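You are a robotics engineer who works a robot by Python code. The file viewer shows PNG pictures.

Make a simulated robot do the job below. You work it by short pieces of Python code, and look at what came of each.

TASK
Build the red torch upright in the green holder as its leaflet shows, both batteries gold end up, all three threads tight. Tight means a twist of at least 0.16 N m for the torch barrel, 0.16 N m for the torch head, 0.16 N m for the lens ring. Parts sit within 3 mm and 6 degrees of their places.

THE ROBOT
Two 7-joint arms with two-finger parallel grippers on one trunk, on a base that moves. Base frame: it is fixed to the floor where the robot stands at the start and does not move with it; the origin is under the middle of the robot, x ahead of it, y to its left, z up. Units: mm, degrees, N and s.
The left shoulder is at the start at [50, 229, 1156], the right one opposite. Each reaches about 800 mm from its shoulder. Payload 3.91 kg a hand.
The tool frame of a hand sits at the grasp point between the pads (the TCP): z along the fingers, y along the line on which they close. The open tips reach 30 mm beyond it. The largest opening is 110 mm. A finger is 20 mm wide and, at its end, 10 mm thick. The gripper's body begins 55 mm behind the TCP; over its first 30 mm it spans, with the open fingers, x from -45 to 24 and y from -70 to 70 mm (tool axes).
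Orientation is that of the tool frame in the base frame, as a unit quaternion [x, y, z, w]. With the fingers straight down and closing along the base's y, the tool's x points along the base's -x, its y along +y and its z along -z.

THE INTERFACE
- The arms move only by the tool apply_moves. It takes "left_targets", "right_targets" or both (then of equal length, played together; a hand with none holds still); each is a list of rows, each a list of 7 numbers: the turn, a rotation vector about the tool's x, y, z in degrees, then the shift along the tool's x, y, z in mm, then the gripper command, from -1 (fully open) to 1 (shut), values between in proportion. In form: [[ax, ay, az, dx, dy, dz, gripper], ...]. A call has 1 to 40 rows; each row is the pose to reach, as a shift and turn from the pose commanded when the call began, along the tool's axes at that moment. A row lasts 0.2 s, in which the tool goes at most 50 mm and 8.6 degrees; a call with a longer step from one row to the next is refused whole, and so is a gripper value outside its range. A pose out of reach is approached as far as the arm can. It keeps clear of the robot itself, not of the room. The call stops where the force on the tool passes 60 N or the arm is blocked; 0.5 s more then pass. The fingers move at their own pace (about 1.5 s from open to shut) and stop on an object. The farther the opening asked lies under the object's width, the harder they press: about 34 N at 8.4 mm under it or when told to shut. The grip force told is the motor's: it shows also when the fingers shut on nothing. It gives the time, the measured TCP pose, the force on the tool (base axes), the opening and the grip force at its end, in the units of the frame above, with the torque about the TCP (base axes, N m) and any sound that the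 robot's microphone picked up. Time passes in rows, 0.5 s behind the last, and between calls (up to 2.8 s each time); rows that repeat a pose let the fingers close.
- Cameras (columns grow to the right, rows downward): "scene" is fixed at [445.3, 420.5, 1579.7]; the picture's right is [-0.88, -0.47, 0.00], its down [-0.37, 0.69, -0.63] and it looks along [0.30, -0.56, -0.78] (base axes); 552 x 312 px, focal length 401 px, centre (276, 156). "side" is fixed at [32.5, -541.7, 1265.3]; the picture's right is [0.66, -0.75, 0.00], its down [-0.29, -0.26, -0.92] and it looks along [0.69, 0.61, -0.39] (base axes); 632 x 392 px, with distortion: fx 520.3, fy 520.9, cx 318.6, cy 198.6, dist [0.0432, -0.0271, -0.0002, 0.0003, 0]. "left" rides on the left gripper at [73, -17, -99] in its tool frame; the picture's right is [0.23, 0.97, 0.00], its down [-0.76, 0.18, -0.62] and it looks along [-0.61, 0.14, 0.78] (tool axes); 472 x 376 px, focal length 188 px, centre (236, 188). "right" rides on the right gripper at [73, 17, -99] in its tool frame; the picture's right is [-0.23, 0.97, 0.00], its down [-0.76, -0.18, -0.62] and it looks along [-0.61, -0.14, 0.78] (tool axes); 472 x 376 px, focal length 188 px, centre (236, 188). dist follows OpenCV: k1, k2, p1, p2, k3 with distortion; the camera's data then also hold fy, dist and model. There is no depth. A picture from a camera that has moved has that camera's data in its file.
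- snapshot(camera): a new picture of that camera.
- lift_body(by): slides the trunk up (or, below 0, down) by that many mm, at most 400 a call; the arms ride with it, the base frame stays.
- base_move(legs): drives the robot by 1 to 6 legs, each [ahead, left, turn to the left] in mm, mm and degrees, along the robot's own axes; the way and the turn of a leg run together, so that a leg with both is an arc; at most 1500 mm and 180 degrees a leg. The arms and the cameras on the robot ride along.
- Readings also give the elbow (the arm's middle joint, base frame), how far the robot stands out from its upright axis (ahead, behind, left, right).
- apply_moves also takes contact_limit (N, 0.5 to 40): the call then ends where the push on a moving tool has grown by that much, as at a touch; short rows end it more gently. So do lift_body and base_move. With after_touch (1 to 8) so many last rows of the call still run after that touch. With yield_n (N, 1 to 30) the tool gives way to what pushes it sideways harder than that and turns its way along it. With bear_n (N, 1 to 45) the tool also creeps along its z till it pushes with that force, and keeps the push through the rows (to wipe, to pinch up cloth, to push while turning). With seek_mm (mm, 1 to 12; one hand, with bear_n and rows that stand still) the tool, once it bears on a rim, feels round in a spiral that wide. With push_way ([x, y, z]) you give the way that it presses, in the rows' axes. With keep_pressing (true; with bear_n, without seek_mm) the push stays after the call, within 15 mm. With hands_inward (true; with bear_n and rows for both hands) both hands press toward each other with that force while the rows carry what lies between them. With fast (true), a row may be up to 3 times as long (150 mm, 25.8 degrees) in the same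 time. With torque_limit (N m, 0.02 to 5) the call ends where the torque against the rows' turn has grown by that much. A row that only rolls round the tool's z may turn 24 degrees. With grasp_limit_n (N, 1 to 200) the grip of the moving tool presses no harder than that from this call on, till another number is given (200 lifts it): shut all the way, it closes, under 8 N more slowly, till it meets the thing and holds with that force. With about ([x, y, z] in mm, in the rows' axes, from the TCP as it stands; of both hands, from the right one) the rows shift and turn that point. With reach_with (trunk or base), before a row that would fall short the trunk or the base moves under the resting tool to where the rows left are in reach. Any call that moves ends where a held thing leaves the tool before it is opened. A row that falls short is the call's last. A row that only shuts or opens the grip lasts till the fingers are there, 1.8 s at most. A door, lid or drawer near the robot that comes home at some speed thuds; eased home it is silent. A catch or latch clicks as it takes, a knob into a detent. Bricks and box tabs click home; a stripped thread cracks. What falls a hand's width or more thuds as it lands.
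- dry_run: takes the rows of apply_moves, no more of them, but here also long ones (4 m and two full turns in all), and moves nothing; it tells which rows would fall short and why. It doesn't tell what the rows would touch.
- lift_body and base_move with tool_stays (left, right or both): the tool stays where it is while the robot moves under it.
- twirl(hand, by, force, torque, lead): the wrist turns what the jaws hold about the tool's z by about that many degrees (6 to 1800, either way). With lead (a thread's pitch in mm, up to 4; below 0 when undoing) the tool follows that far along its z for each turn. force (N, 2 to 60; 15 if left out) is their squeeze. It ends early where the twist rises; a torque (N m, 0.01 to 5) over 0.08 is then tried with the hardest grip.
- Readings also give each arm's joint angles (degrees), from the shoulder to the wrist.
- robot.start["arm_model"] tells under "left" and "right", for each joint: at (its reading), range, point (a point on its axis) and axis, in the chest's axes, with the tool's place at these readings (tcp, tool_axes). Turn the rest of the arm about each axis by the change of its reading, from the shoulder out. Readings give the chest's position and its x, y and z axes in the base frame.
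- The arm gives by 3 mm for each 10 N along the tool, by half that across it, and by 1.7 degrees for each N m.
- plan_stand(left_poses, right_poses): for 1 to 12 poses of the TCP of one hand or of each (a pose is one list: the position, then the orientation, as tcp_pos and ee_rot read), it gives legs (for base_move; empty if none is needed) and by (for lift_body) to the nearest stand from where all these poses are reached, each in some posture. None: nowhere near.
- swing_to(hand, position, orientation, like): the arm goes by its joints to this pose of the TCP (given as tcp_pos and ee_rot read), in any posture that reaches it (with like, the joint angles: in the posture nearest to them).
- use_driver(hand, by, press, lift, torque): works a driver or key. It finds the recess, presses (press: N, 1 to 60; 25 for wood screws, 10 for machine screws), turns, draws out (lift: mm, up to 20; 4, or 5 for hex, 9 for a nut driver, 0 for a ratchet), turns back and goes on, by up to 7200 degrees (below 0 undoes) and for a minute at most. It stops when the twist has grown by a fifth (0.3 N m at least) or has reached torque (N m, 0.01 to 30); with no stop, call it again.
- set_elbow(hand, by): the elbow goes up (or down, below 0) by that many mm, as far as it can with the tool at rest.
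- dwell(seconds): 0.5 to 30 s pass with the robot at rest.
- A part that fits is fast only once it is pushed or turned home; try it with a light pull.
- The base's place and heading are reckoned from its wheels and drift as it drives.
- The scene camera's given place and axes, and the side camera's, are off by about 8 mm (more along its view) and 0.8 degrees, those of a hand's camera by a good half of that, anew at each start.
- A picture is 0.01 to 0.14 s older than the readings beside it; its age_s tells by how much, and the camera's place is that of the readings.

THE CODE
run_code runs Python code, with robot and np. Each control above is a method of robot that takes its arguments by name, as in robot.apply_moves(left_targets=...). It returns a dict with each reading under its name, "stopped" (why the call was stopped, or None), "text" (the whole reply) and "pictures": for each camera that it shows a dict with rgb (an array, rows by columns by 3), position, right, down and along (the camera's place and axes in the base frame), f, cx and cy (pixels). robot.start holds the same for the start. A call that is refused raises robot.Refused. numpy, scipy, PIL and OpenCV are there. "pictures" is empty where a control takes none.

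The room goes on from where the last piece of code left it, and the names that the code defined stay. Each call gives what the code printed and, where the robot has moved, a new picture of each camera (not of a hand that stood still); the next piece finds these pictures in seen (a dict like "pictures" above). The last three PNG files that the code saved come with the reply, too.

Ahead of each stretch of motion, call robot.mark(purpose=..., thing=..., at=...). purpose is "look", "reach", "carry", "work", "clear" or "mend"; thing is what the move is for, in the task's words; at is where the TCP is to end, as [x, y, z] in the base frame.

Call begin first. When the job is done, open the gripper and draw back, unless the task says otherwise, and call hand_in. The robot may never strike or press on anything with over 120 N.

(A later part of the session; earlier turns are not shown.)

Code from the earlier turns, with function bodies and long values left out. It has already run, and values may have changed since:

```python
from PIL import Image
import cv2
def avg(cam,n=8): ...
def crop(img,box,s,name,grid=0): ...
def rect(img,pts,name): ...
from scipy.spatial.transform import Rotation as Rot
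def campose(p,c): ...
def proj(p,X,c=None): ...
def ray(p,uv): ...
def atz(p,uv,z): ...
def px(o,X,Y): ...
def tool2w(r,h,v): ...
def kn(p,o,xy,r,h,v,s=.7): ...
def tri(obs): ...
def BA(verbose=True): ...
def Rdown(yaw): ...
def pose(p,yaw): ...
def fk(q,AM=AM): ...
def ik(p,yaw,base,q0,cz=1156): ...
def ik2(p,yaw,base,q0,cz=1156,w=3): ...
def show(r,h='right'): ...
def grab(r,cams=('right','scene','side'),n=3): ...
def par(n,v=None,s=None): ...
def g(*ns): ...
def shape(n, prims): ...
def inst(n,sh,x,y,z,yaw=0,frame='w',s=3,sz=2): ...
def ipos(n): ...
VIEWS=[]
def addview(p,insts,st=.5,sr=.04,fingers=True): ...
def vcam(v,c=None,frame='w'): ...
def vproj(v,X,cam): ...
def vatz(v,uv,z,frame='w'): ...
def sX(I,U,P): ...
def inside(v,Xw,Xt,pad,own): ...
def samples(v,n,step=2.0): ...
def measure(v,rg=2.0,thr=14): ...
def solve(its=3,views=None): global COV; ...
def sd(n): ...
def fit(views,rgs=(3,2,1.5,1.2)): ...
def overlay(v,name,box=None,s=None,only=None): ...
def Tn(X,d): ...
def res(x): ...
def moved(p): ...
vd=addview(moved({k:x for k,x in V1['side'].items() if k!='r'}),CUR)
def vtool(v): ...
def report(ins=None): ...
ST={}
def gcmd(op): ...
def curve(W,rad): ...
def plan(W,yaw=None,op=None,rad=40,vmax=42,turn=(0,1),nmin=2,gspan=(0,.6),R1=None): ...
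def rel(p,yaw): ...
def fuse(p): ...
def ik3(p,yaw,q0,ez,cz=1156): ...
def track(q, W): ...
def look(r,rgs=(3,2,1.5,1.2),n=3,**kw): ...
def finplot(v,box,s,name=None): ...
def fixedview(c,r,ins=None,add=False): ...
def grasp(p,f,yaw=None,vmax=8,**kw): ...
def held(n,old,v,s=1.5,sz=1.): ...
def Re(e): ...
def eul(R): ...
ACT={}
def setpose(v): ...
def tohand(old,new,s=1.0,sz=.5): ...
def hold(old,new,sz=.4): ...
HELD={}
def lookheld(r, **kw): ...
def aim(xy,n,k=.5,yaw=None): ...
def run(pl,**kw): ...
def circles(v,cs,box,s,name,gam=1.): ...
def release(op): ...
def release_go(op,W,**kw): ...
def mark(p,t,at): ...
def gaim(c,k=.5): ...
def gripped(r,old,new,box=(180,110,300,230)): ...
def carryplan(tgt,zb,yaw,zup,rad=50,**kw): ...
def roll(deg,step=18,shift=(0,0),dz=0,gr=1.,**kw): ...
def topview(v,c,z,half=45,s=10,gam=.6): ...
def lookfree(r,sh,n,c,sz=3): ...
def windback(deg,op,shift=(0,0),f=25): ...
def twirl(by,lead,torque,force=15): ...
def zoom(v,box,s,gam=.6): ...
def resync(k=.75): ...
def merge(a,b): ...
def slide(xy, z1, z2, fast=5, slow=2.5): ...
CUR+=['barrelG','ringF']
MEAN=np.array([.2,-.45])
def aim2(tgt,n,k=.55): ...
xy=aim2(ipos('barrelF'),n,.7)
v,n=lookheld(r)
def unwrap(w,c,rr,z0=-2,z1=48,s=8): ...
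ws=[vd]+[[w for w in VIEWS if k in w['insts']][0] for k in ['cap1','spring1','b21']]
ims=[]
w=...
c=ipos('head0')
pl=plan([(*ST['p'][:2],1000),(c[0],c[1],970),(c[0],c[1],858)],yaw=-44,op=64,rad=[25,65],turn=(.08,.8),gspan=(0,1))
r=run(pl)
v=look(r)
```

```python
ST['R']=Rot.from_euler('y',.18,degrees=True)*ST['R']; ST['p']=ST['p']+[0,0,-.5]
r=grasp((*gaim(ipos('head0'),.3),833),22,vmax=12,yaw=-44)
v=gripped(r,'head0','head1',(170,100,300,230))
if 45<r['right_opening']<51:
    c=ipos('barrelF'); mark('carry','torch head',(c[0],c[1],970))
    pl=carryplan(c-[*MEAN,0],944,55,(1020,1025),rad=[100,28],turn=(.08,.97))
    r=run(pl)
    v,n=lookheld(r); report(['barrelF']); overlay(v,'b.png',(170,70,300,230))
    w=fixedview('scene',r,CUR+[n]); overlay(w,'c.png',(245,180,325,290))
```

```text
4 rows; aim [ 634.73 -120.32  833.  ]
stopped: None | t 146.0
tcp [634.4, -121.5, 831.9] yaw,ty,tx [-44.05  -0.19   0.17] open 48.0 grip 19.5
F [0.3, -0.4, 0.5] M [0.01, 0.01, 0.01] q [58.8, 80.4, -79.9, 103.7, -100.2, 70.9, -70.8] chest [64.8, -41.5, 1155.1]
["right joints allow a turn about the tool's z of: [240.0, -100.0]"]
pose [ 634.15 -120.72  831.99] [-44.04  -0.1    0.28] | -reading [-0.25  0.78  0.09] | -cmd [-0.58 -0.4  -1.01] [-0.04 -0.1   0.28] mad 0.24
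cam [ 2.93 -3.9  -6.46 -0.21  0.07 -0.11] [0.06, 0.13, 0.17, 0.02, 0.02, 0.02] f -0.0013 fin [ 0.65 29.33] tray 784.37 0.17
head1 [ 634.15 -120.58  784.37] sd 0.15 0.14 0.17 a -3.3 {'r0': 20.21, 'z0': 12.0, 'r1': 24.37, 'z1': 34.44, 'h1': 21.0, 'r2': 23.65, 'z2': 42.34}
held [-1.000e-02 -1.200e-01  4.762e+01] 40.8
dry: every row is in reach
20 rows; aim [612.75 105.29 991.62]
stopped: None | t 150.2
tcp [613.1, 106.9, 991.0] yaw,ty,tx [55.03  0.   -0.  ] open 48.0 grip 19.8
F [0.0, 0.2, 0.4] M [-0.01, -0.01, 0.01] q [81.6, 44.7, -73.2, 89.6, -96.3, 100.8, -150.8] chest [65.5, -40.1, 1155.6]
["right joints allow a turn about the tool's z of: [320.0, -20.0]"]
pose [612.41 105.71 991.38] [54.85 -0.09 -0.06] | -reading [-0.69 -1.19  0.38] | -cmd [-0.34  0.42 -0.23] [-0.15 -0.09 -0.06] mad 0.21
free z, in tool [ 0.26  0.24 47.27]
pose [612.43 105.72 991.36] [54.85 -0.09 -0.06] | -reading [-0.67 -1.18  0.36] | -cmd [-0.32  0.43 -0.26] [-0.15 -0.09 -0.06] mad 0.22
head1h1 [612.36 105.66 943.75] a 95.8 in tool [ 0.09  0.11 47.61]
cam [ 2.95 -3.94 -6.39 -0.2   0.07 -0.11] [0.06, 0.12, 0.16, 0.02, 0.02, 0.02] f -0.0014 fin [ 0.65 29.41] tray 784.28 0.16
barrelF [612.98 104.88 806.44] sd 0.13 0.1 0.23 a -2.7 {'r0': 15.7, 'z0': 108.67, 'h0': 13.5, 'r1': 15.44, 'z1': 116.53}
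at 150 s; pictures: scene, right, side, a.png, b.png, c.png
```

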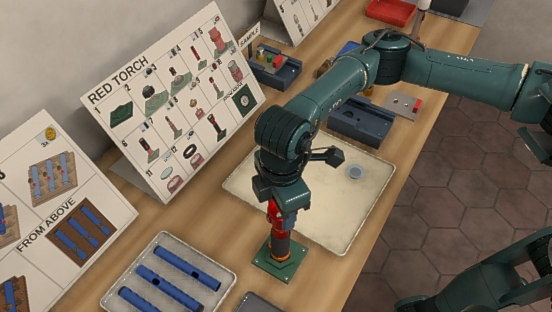

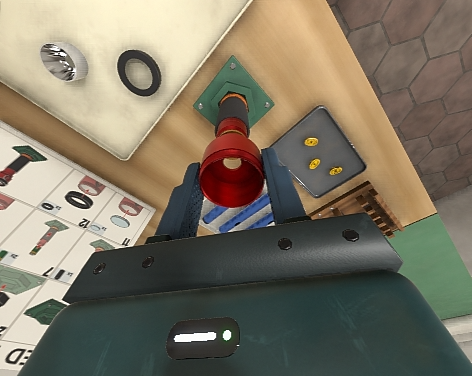

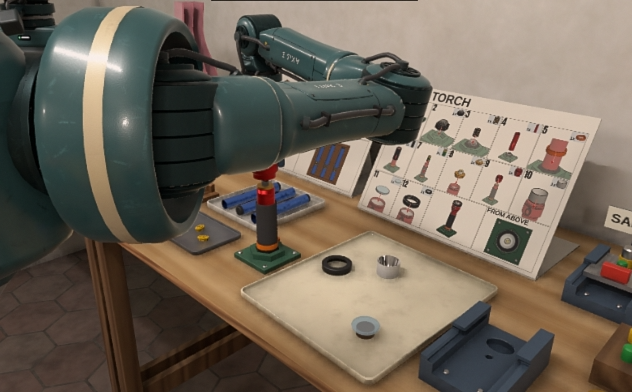

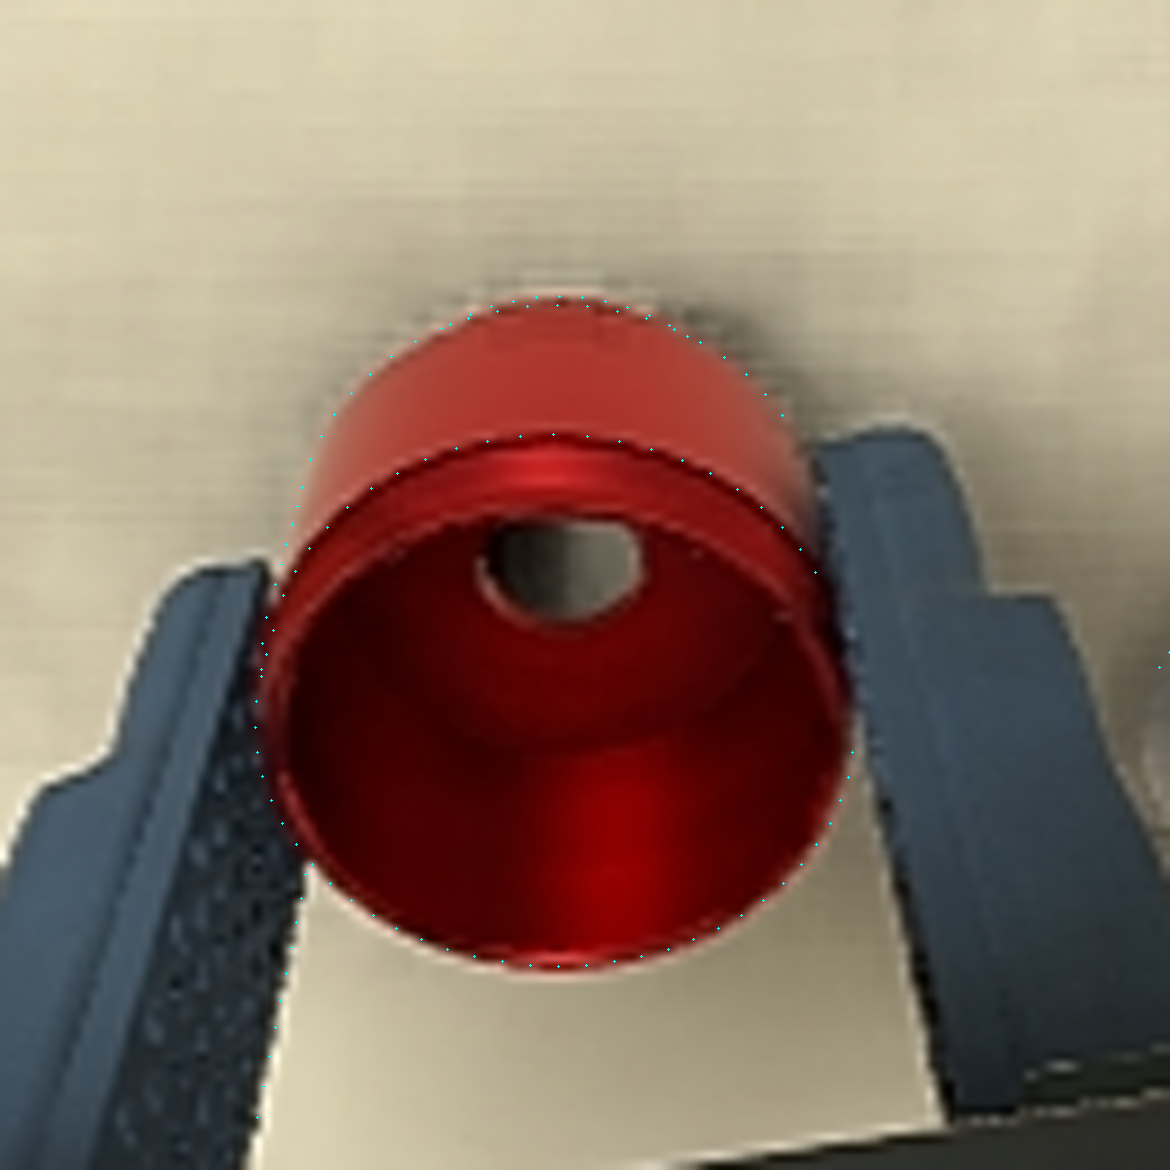

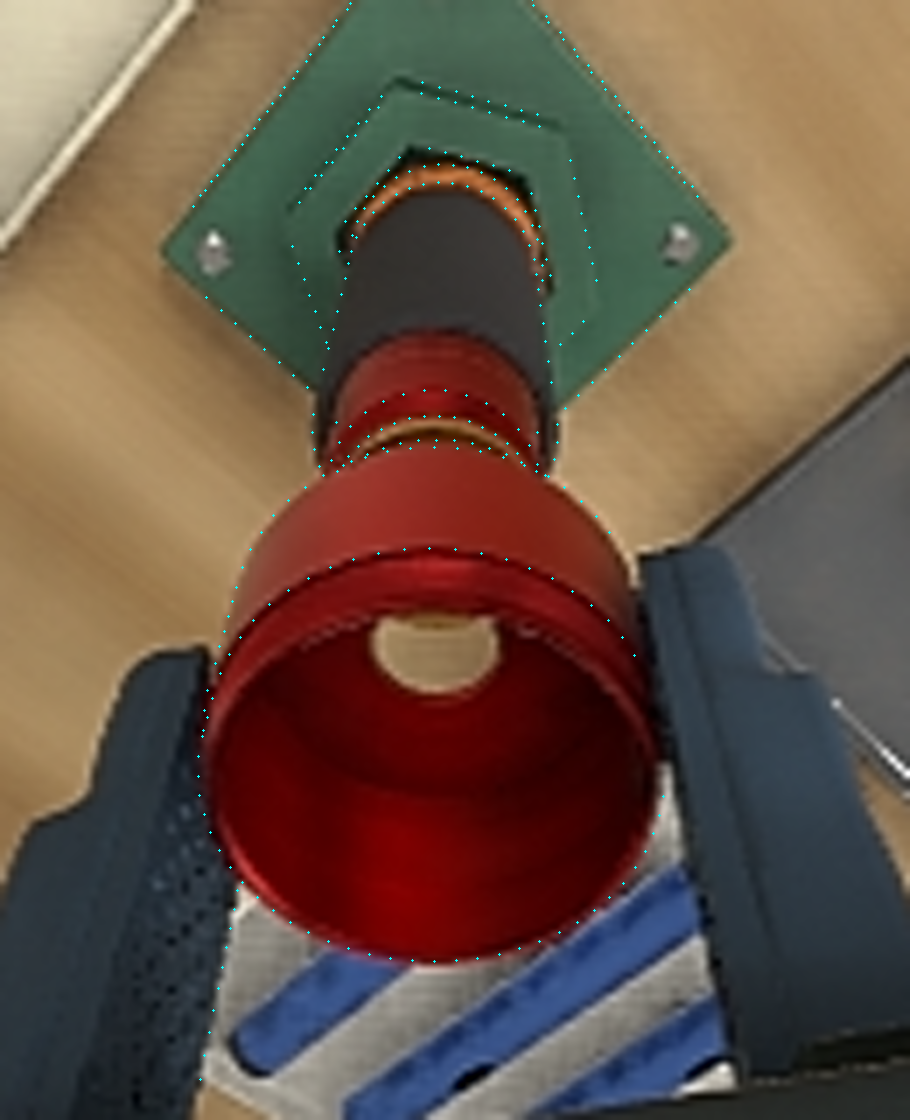

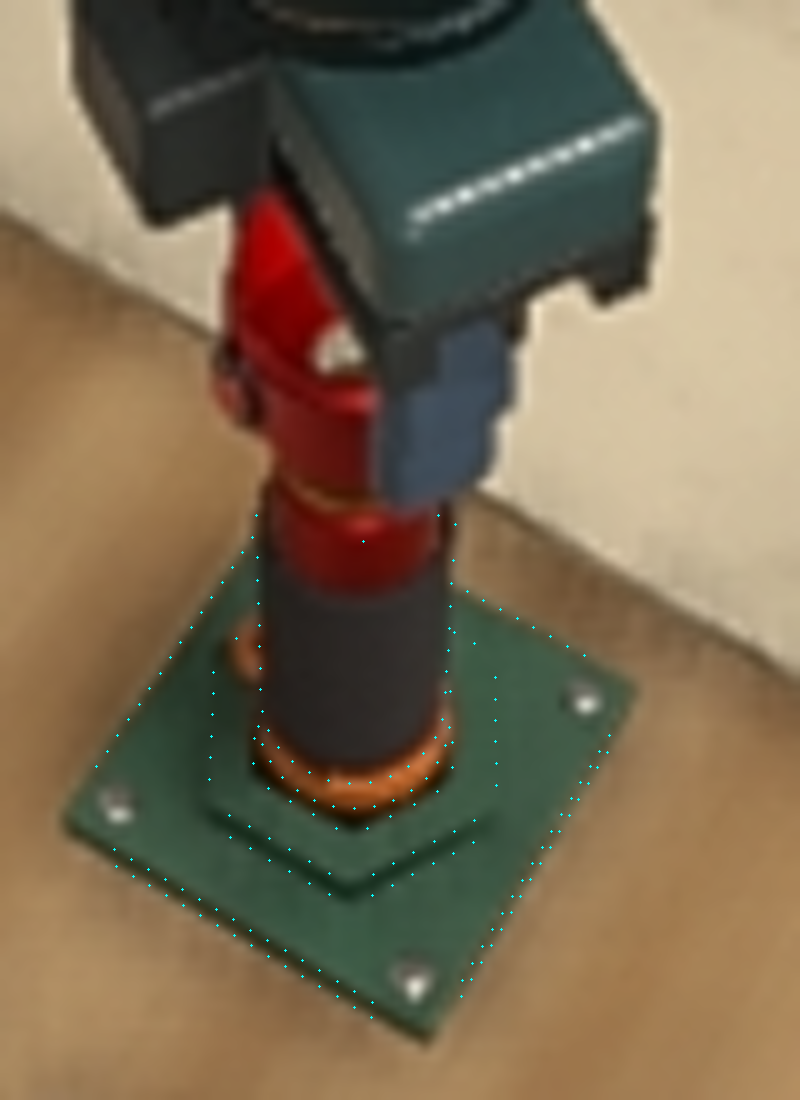

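```python
xy=aim2(ipos('barrelF'),n,.35)
r=run(slide(xy,961,961,slow=3.5),contact_limit=3.5)
v,n=lookheld(r); overlay(v,'a.png',(170,70,300,230))
w=fixedview('side',r,CUR+[n]); overlay(w,'b.png',(240,160,290,215),16)
```

```text
9 rows; aim [613.08 105.05 961.  ]
stopped: stopped in row 9 (right hand): the force on the tool changed by as much as was asked; the commanded pose now lies on the row's line, as far along as the tool got | t 152.4
tcp [612.8, 105.3, 968.5] yaw,ty,tx [55.03  0.   -0.  ] open 48.0 grip 20.3
F [-1.2, 0.3, 0.6] M [0.08, 0.06, 0.03] q [79.3, 45.1, -74.0, 89.6, -97.7, 98.2, -151.3] chest [65.3, -40.1, 1155.5]
["right joints allow a turn about the tool's z of: [330.0, -20.0]"]
pose [613.24 104.65 968.92] [ 5.487e+01 -3.000e-02  4.000e-02] | -reading [ 0.44 -0.65  0.42] | -cmd [ 0.15 -0.4   0.42] [-0.13 -0.03  0.04] mad 0.22
free z, in tool [-0.08 -0.08 48.02]
pose [613.22 104.64 969.03] [ 5.487e+01 -3.000e-02  5.000e-02] | -reading [ 0.42 -0.66  0.53] | -cmd [ 0.14 -0.41  0.53] [-0.13 -0.03  0.05] mad 0.22
head1h2 [613.22 104.58 921.33] a 95.4 in tool [ 9.00e-02 -4.00e-02  4.77e+01]
at 152 s; pictures: scene, right, side, a.png, b.png
```

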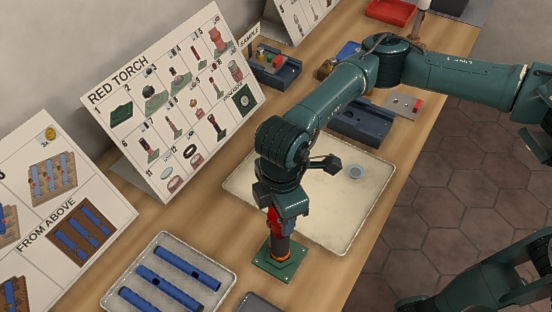

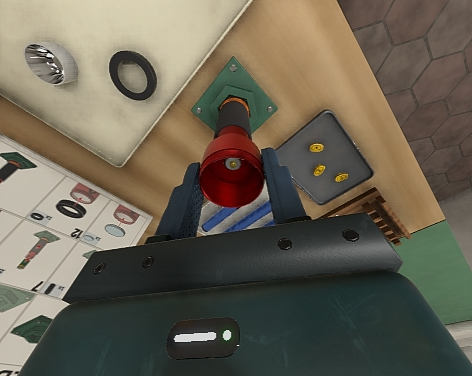

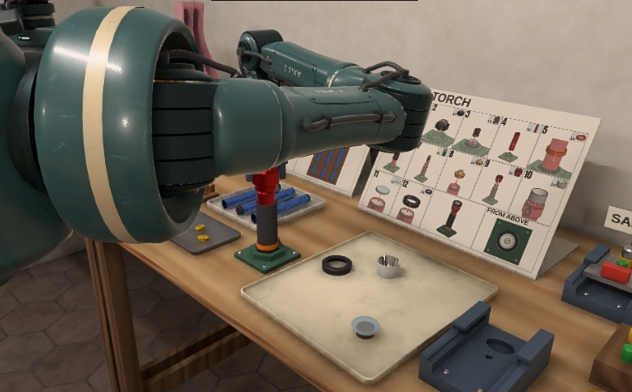

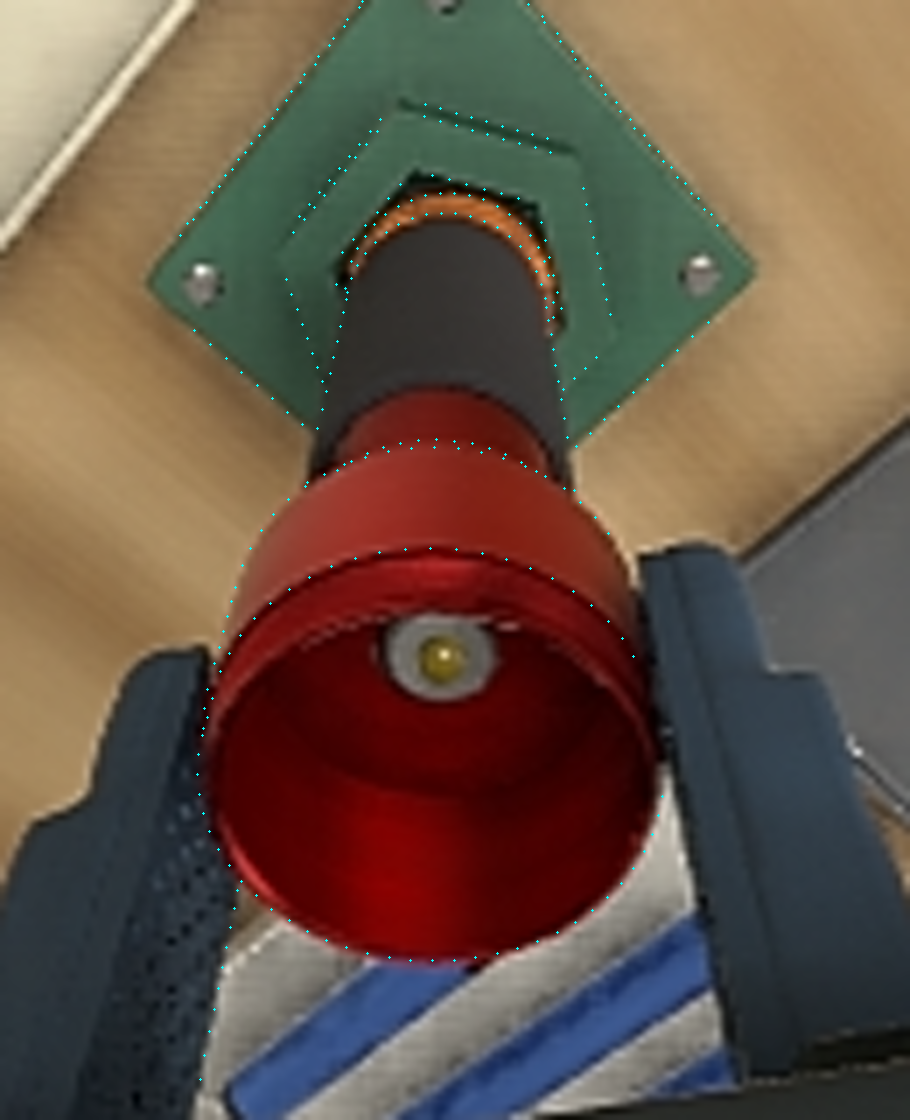

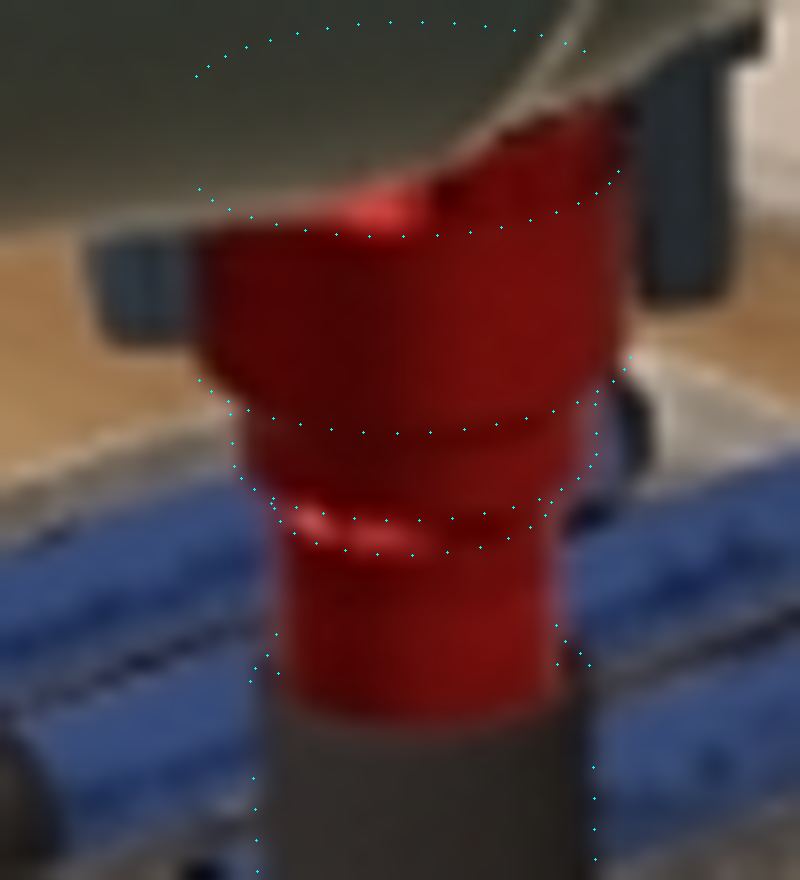

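```python
for k in ['ringF','sleeveF','barrelF','lampF']: CUR.remove(k)
shape('blk',[(0,21,115,0)]); inst('blk','blk',613,104.9,805,s=.01,sz=.01); CUR.append('blk')
_addview=addview
def addview(*a,**k):
    w=_addview(*a,**k); w['skip']=('blk',); return w
print(robot.dry_run(right_targets=[[0,0,a,0,0,0,1] for a in range(20,301,20)])['text'])
mark('work','torch head',(*ST['p'][:2],963))
r=roll(300,bear_n=5,torque_limit=.15)
v,n=lookheld(r); overlay(v,'a.png',(170,70,300,230))
w=fixedview('side',r,CUR+[n]); overlay(w,'b.png',(230,160,310,280))
```

```text
every row is in reach
stopped: None | t 156.5
tcp [614.2, 104.5, 968.6] yaw,ty,tx [ 1.1516e+02 -1.0000e-01 -6.0000e-02] open 48.0 grip 19.1
F [-0.6, 1.2, 3.2] M [-0.05, 0.12, 0.0] q [68.1, 41.5, -57.4, 89.6, -107.2, 107.0, 146.5] chest [65.0, -40.1, 1155.6]
["right joints allow a turn about the tool's z of: [30.0, -320.0]"]
pose [613.79 104.76 967.66] [ 1.1507e+02 -7.0000e-02 -2.1000e-01] | -reading [-0.41  0.26 -0.94] | -cmd [ 0.7  -0.29 -0.94] [ 0.07 -0.07 -0.21] mad 0.22
free z, in tool [-0.12  0.09 47.67]
pose [613.79 104.75 967.69] [ 1.1507e+02 -7.0000e-02 -2.0000e-01] | -reading [-0.41  0.25 -0.91] | -cmd [ 0.71 -0.29 -0.91] [ 0.07 -0.07 -0.2 ] mad 0.21
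head1h3 [613.69 104.64 920.03] a 155.9 in tool [-0.12  0.12 47.66]
at 156 s; pictures: scene, right, side, a.png, b.png
```

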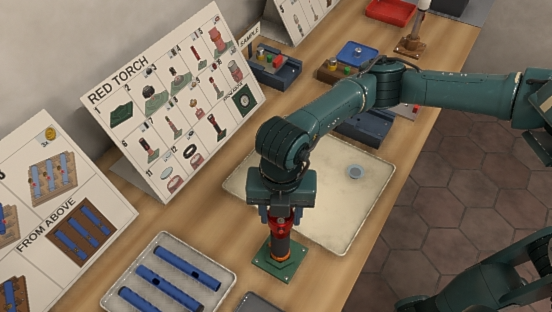

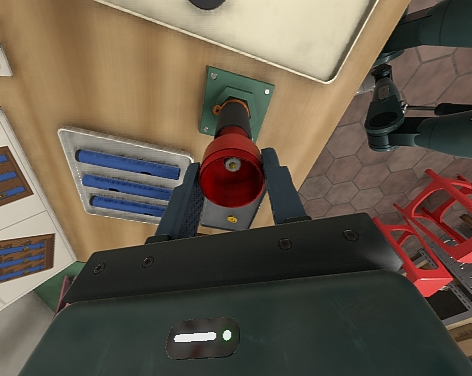

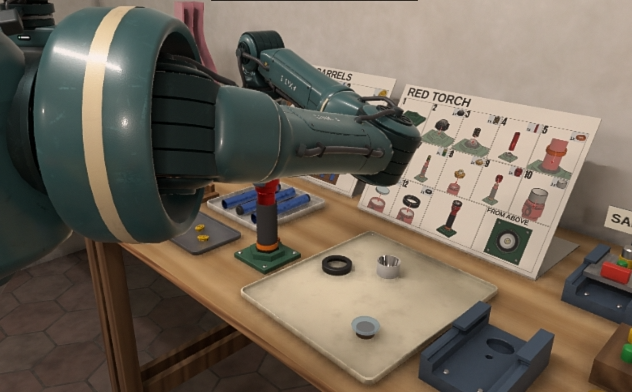

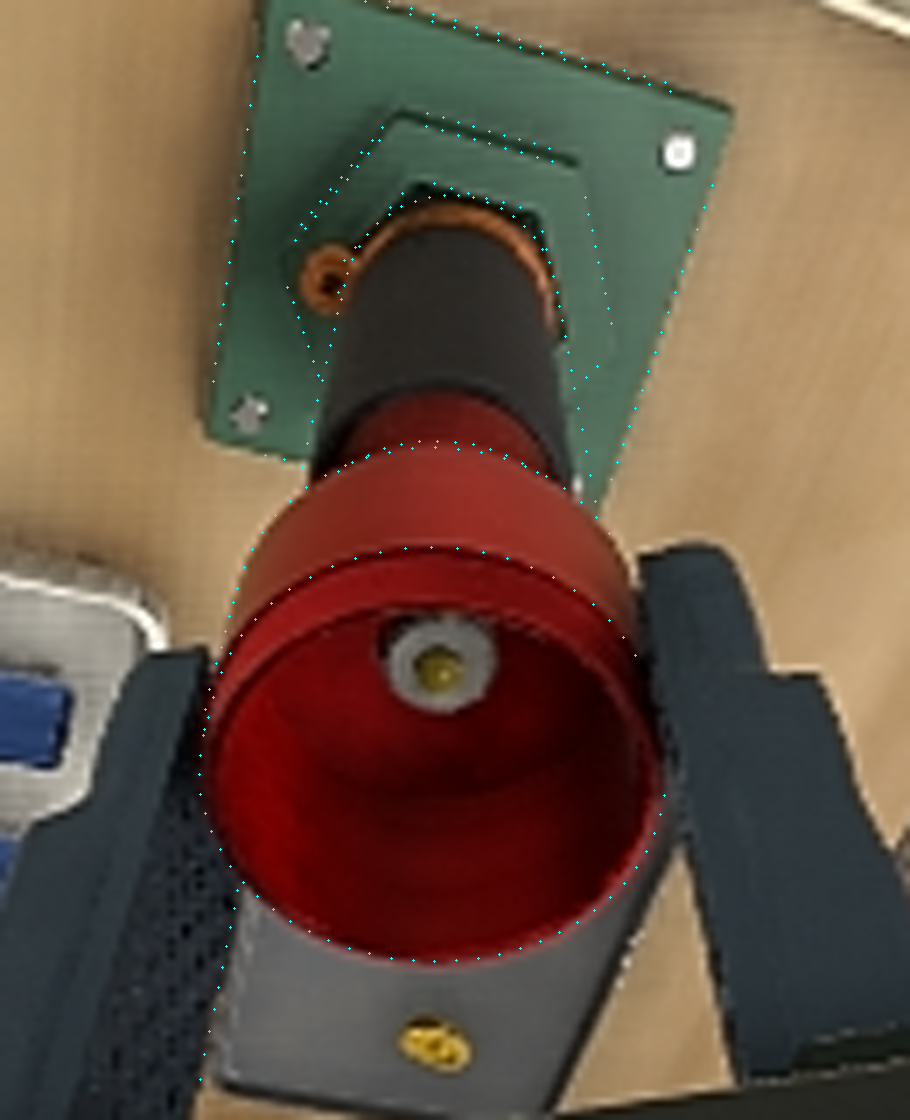

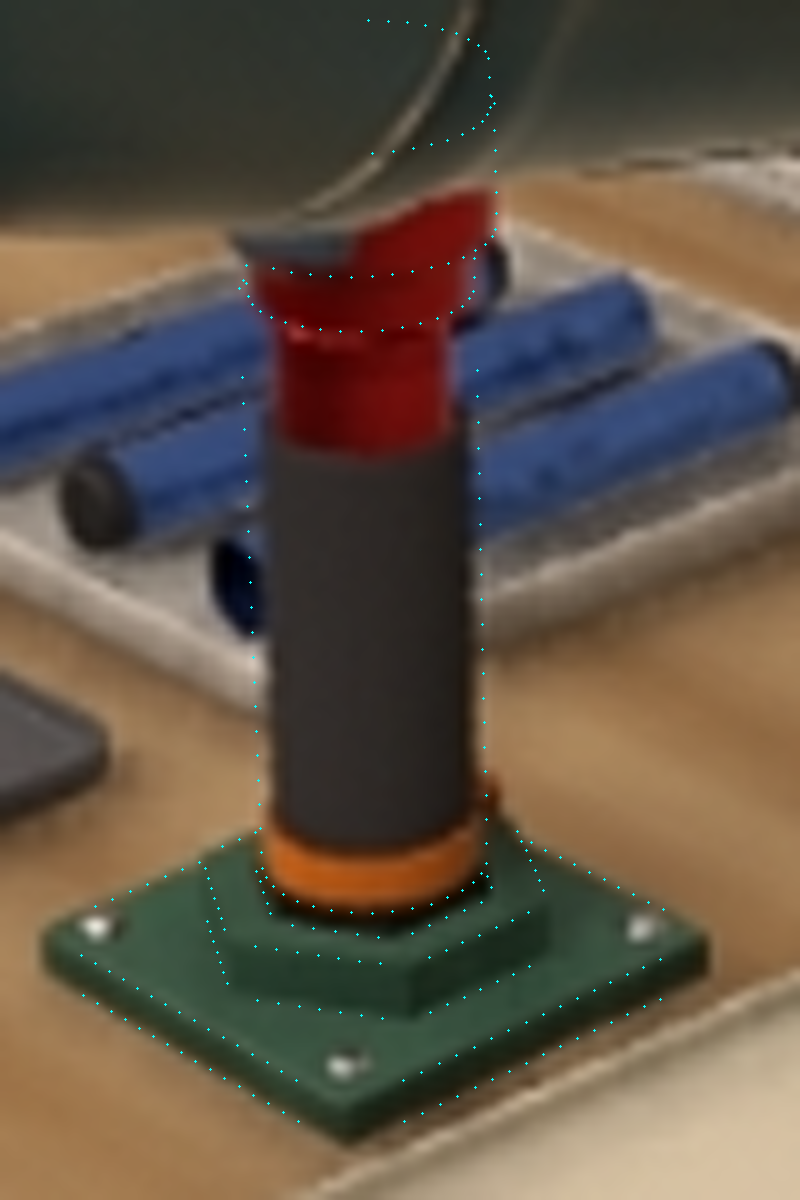

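```python
def windback2(deg,op,d):
    n=int(np.ceil((deg-16)/23.5)); an=-np.r_[8,16,16+(deg-16)*np.arange(1,n+1)/n]; dl=ST['R'].inv().apply(d)
    rows=[[0,0,0,0,0,0,gcmd(op)]]+[[0,0,float(a),*map(float,dl*min(1,(i+1)/2)),gcmd(op)] for i,a in enumerate(an)]
    return run((rows,[ST['p']+d],ST['R']*Rot.from_euler('z',-deg,degrees=True),gcmd(op)))
ST['p'][2]=966.7
r=windback2(300,60,np.array([0,0,19.]))
v=lookfree(r,'head','hf1',ipos(n),sz=.5); overlay(v,'a.png',(170,70,300,230))
```

```text
16 rows; aim [613.08 105.05 985.7 ]
stopped: None | t 160.8
tcp [613.7, 104.2, 983.4] yaw,ty,tx [55.13  0.   -0.  ] open 59.8 grip 0.2
F [0.7, 0.5, -0.4] M [-0.01, -0.01, -0.01] q [81.7, 45.3, -74.7, 89.5, -95.9, 99.3, -151.5] chest [65.4, -40.1, 1155.4]
["right joints allow a turn about the tool's z of: [320.0, -20.0]"]
pose [613.81 103.77 984.07] [5.51e+01 1.00e-02 0.00e+00] | -reading [ 0.11 -0.43  0.67] | -cmd [ 0.73 -1.28 -1.63] [0.1  0.01 0.  ] mad 0.2
hf1 [612.87 105.23 919.66] in tool [-0.67  1.6  64.41]
at 161 s; pictures: scene, right, side, a.png
```

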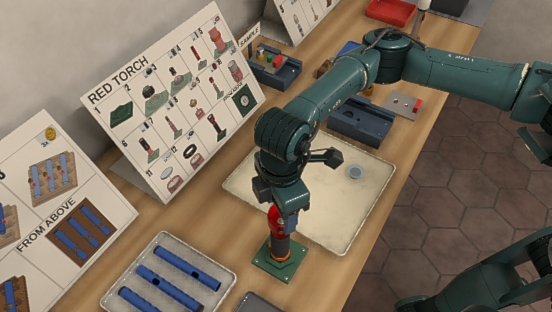

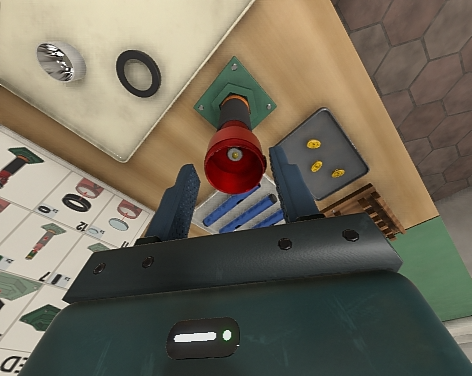

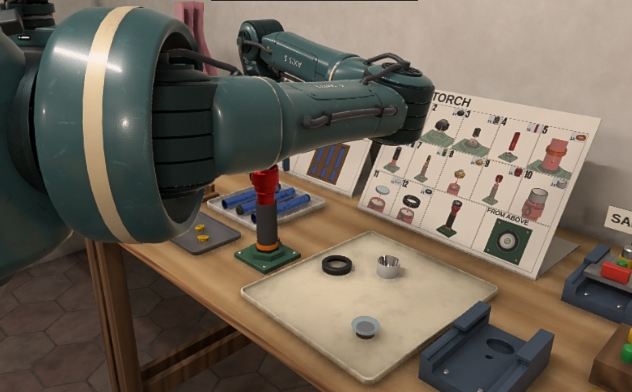

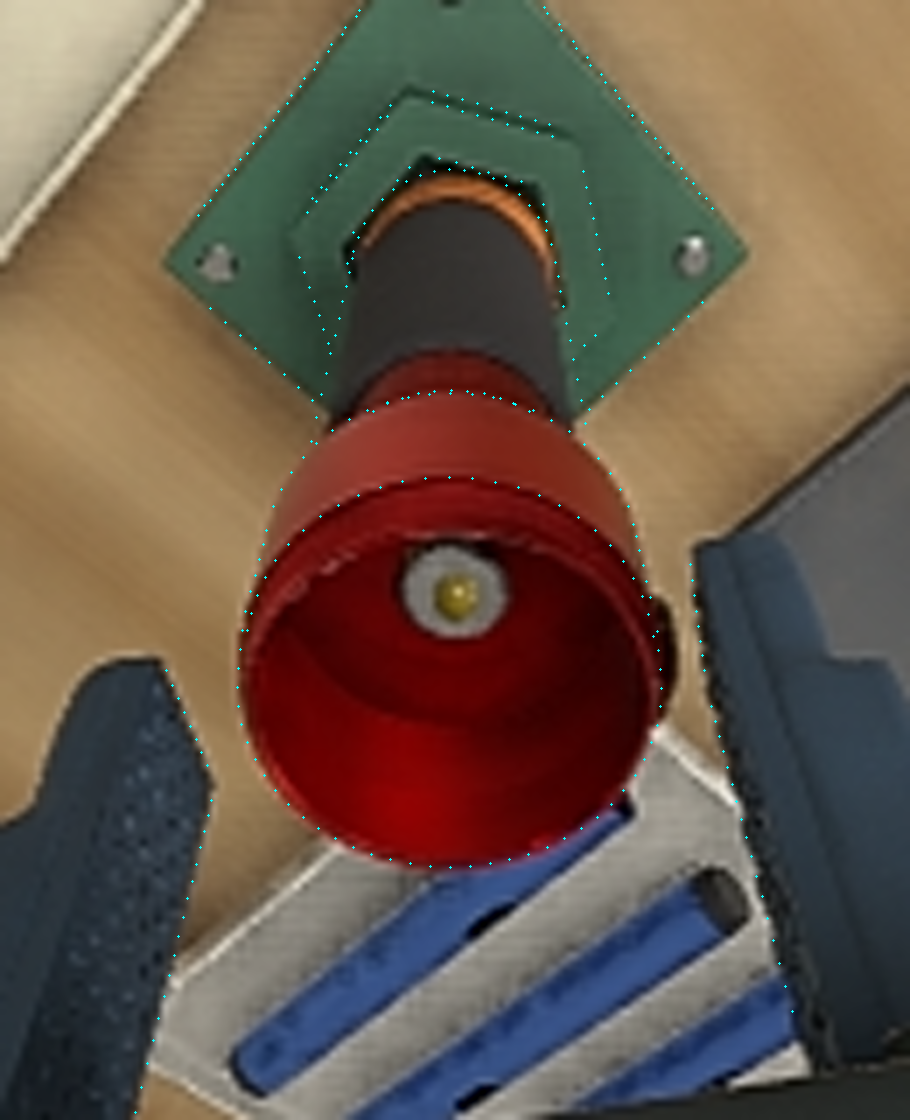

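```python
def shut(d,f):
    dl=[*map(float,ST['R'].inv().apply(d))]
    return run(([[0,0,0,*dl,1.],[0,0,0,*dl,1.]],[ST['p']+d],ST['R'],1.),grasp_limit_n=f)
d=np.array([-.65,1.05,1.2]); dl=[*map(float,ST['R'].inv().apply(d))]
r=run(([[0,0,0,*dl,ST['g']],[0,0,0,*dl,1.]],[ST['p']+d],ST['R'],1.),grasp_limit_n=18)
v=lookfree(r,'head','hf2',ipos('hf1'),sz=.3); HELD['c']=ACT['R'].inv().apply(ipos('hf2')-ACT['p'])
if 44<r['right_opening']<49:
    r=roll(300,bear_n=4,torque_limit=.12)
    v,n=lookheld(r)
overlay(v,'a.png',(170,70,300,230))
```

```text
2 rows; aim [612.43 106.1  986.9 ]
stopped: None | t 162.1
tcp [613.2, 105.5, 985.3] yaw,ty,tx [ 5.518e+01  1.000e-01 -5.000e-02] open 46.7 grip 15.9
F [0.2, -0.4, 1.2] M [-0.06, -0.03, 0.02] q [81.8, 45.1, -74.6, 89.5, -95.8, 99.4, -151.4] chest [65.3, -40.1, 1155.5]
["right joints allow a turn about the tool's z of: [320.0, -20.0]"]
pose [613.03 105.18 985.57] [55.12  0.13 -0.  ] | -reading [-0.17 -0.32  0.27] | -cmd [ 0.6  -0.92 -1.33] [ 0.12  0.13 -0.  ] mad 0.19
hf2 [613.21 105.27 919.64] in tool [-0.27 -0.21 65.93]
stopped: None | t 166.2
tcp [612.8, 105.9, 983.3] yaw,ty,tx [ 1.1475e+02 -3.0000e-02 -1.6000e-01] open 46.0 grip 15.6
F [-0.3, 0.0, 4.6] M [-0.08, 0.06, 0.02] q [72.3, 42.1, -60.6, 89.5, -103.8, 107.0, 147.8] chest [65.1, -40.2, 1155.5]
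["right joints allow a turn about the tool's z of: [20.0, -320.0]"]
pose [612.56 105.48 983.38] [ 1.1482e+02  1.0000e-02 -1.8000e-01] | -reading [-0.24 -0.42  0.08] | -cmd [ 0.13 -0.62  0.08] [-0.18  0.01 -0.18] mad 0.17
free z, in tool [-0.44 -0.24 66.33]
pose [612.56 105.46 983.56] [ 1.1482e+02  1.0000e-02 -1.8000e-01] | -reading [-0.24 -0.44  0.26] | -cmd [ 0.13 -0.63  0.26] [-0.18  0.01 -0.18] mad 0.16
head1h4 [612.58 105.64 917.54] a 155.3 in tool [-0.34 -0.19 66.02]
at 166 s; pictures: scene, right, side, a.png
```

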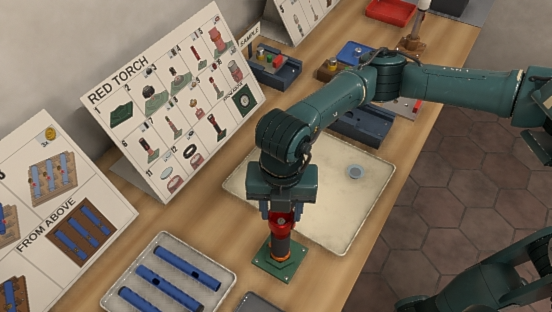

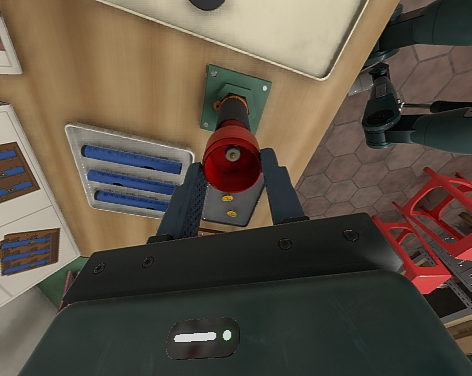

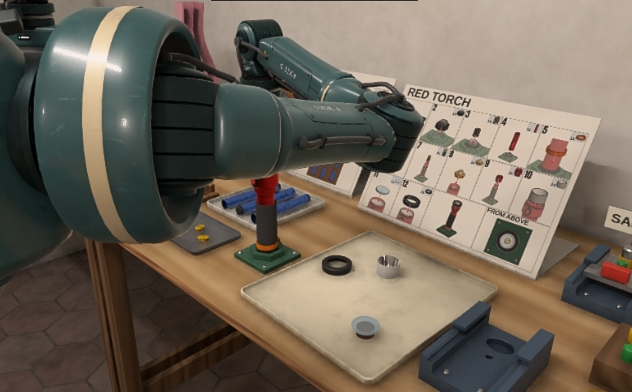

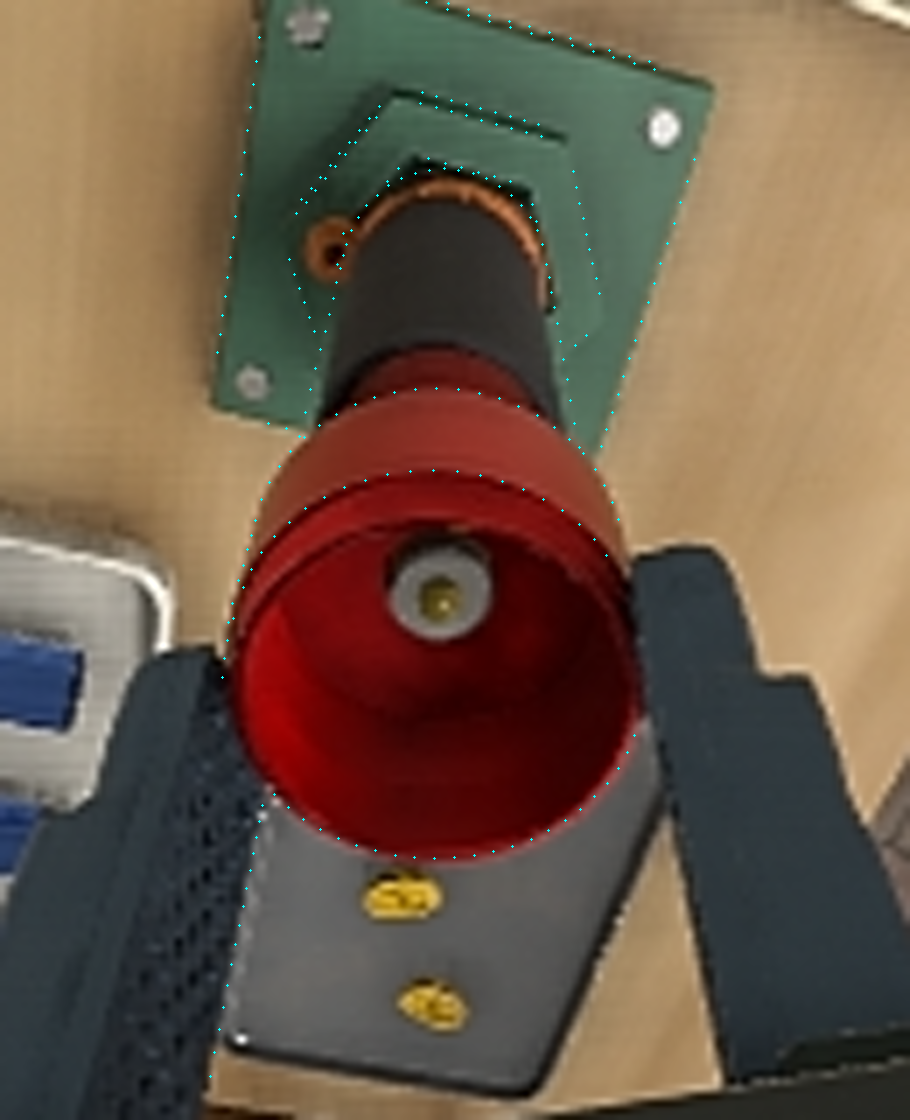

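```python
r=twirl(1080,1.8,.22)
v=lookfree(r,'head','hf3',(613,105,r['right_tcp_pos'][2]-65.5)); overlay(v,'a.png',(170,70,300,230))
w=fixedview('side',r,CUR+['hf3']); overlay(w,'b.png',(230,150,310,280))
```

```text
stopped: the twist at the wrist rose to the torque asked for | t 196.5
tcp [612.3, 105.4, 982.0] yaw,ty,tx [-124.15    0.2    -0.36] open 70.1 grip 0.1
F [-0.3, -0.5, -0.2] M [-0.03, 0.0, -0.01] q [75.5, 43.4, -65.9, 89.4, -100.8, 104.1, 27.3] chest [65.5, -40.1, 1155.4]
['fingers rolled: 479.0', 'strokes: 5', 'stopped: the twist at the wrist rose to the torque asked for']
pose [612.86 105.05 981.79] [-1.2412e+02  1.0000e-01 -3.7000e-01] | -reading [ 0.56 -0.35 -0.21] | -cmd [ 0.43 -1.04 -0.21] [ 0.03  0.1  -0.37] mad 0.19
hf3 [612.63 104.75 915.16] in tool [ 4.000e-02 -1.700e-01  6.664e+01]
at 197 s; pictures: scene, right, side, a.png, b.png
```

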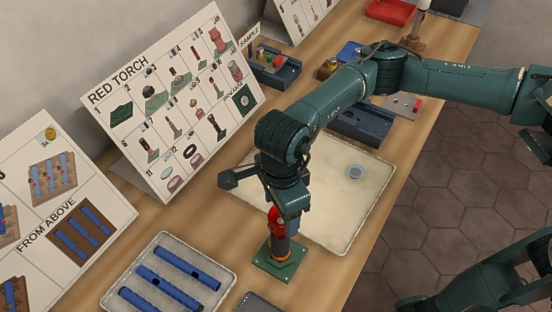

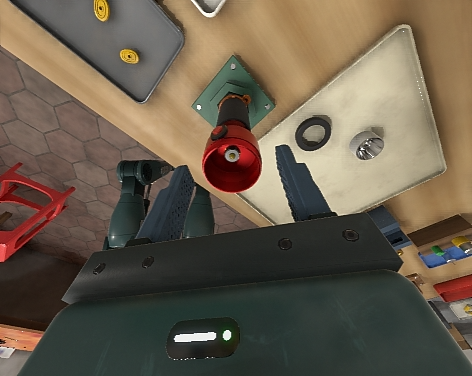

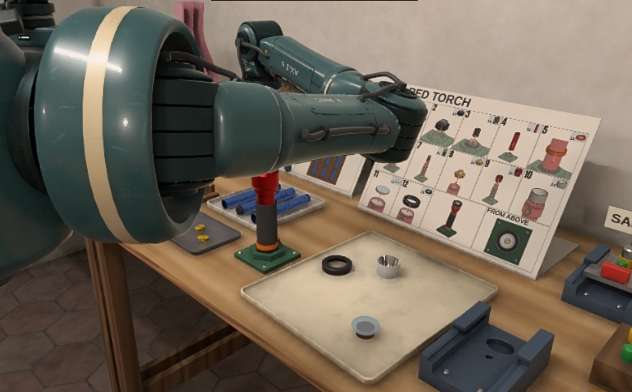

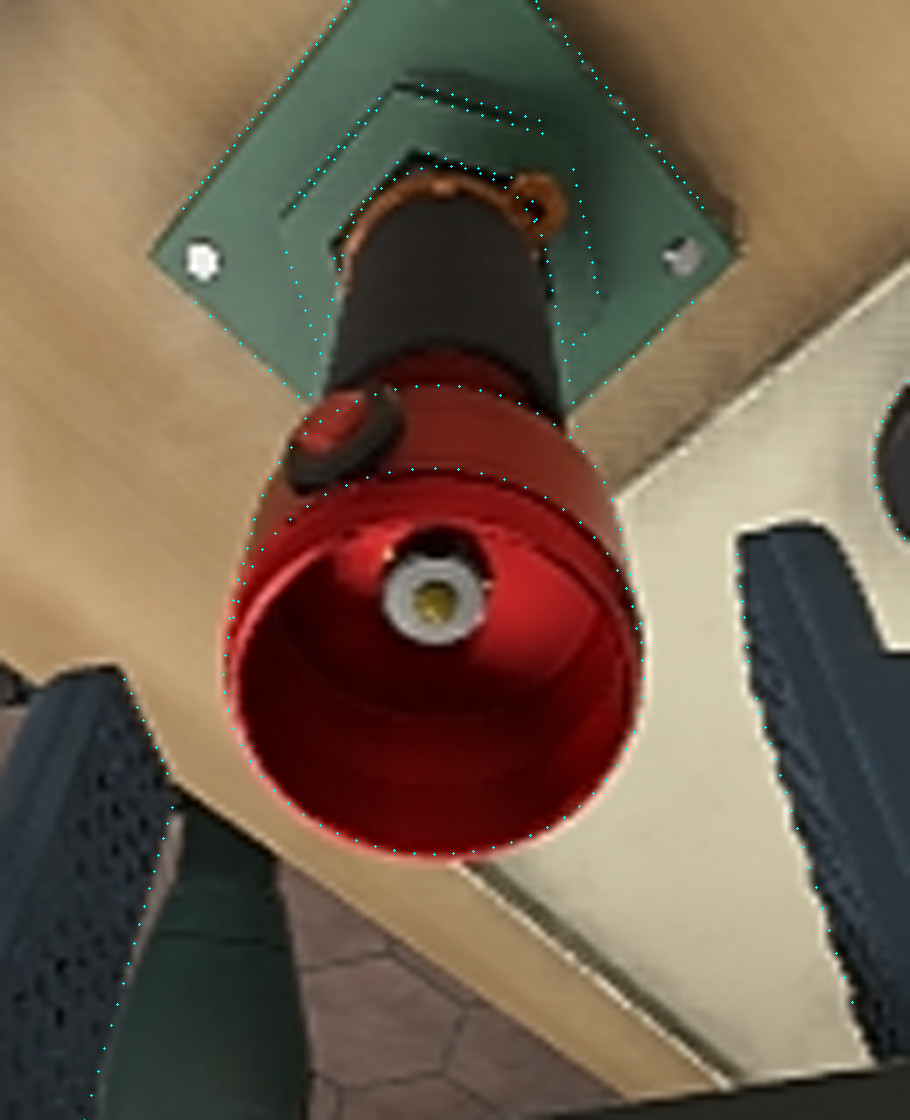

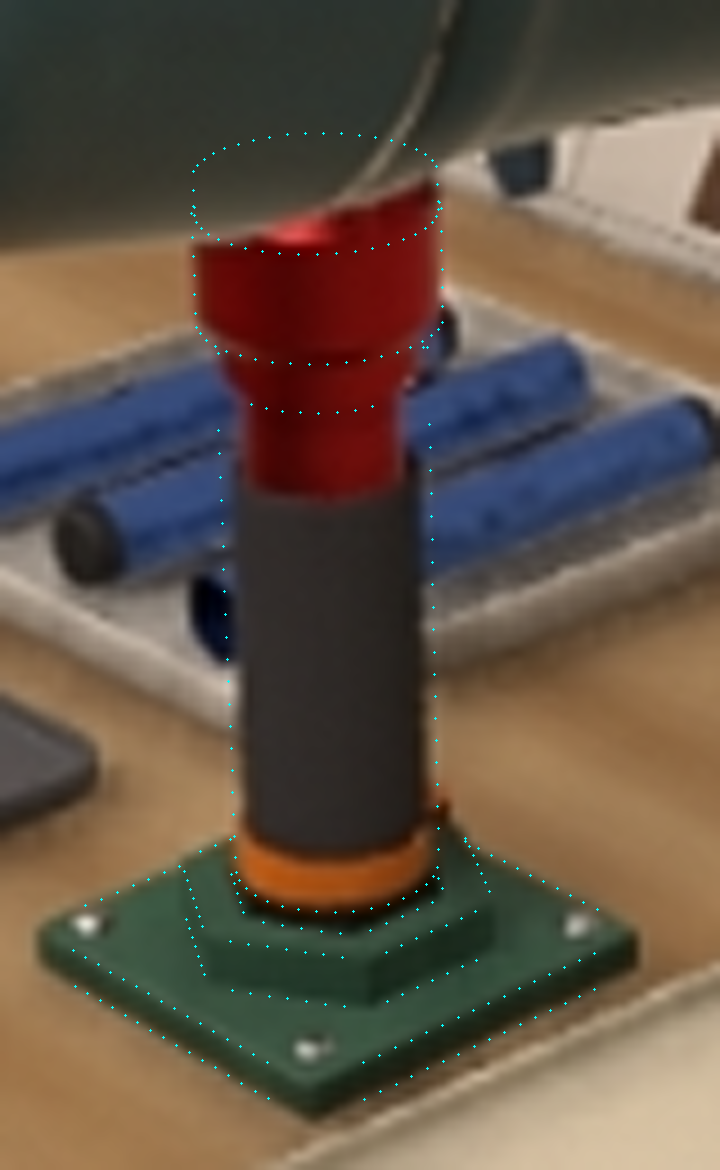

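```python
inst('headF','head',*ipos('hf3'),s=1,sz=.5); CUR.append('headF'); ws=merge('hf3','headF'); fit(ws,(1.5,1.2))
c=ipos('headF'); circles(v,[(c[0],c[1],c[2]+42.4,21.5),(c[0],c[1],c[2]+15,21.3),(c[0],c[1],c[2]+19,21.3)],(195,130,270,200),14,'b.png',.6)
resync(.6)
c=ipos('refl0'); mark('reach','reflector',(c[0],c[1],833))
pl=plan([(*ST['p'][:2],1020),(c[0],c[1],990),(c[0],c[1],846)],yaw=-35,op=55,rad=[25,80],turn=(.05,.9),gspan=(.2,1)); print(robot.dry_run(right_targets=pl[0])['text'])
r=run(pl); v=look(r); report(['refl0','headF']); overlay(v,'a.png',(160,90,310,220))
```

```text
every row is in reach
18 rows; aim [718.   -96.69 846.  ]
stopped: None | t 200.4
tcp [720.9, -95.5, 847.0] yaw,ty,tx [-34.8    0.14  -0.08] open 54.9 grip 0.0
F [-0.2, 0.4, 0.7] M [0.0, 0.01, -0.04] q [65.5, 68.7, -78.7, 80.9, -96.8, 77.4, -92.5] chest [65.5, -40.1, 1155.8]
["right joints allow a turn about the tool's z of: [260.0, -80.0]"]
pose [719.57 -95.56 847.32] [-34.75   0.09  -0.14] | -reading [-1.33 -0.06  0.32] | -cmd [1.57 1.13 1.32] [ 0.25  0.09 -0.14] mad 0.22
cam [ 2.97 -3.82 -6.61 -0.19  0.06 -0.12] [0.05, 0.11, 0.15, 0.02, 0.02, 0.02] f -0.001 fin [ 0.64 29.23] tray 784.44 0.15
refl0 [718.02 -96.65 784.44] sd 0.13 0.1 0.15 a 6.3 {'r0': 20.13, 'z0': 24.5}
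headF [612.66 104.76 915.13] sd 0.21 0.19 0.31 a 0.0 {'r0': 20.21, 'z0': 11.92, 'r1': 24.31, 'z1': 34.46, 'h1': 21.0, 'r2': 23.77, 'z2': 42.22}
at 200 s; pictures: scene, right, side, b.png, a.png
```

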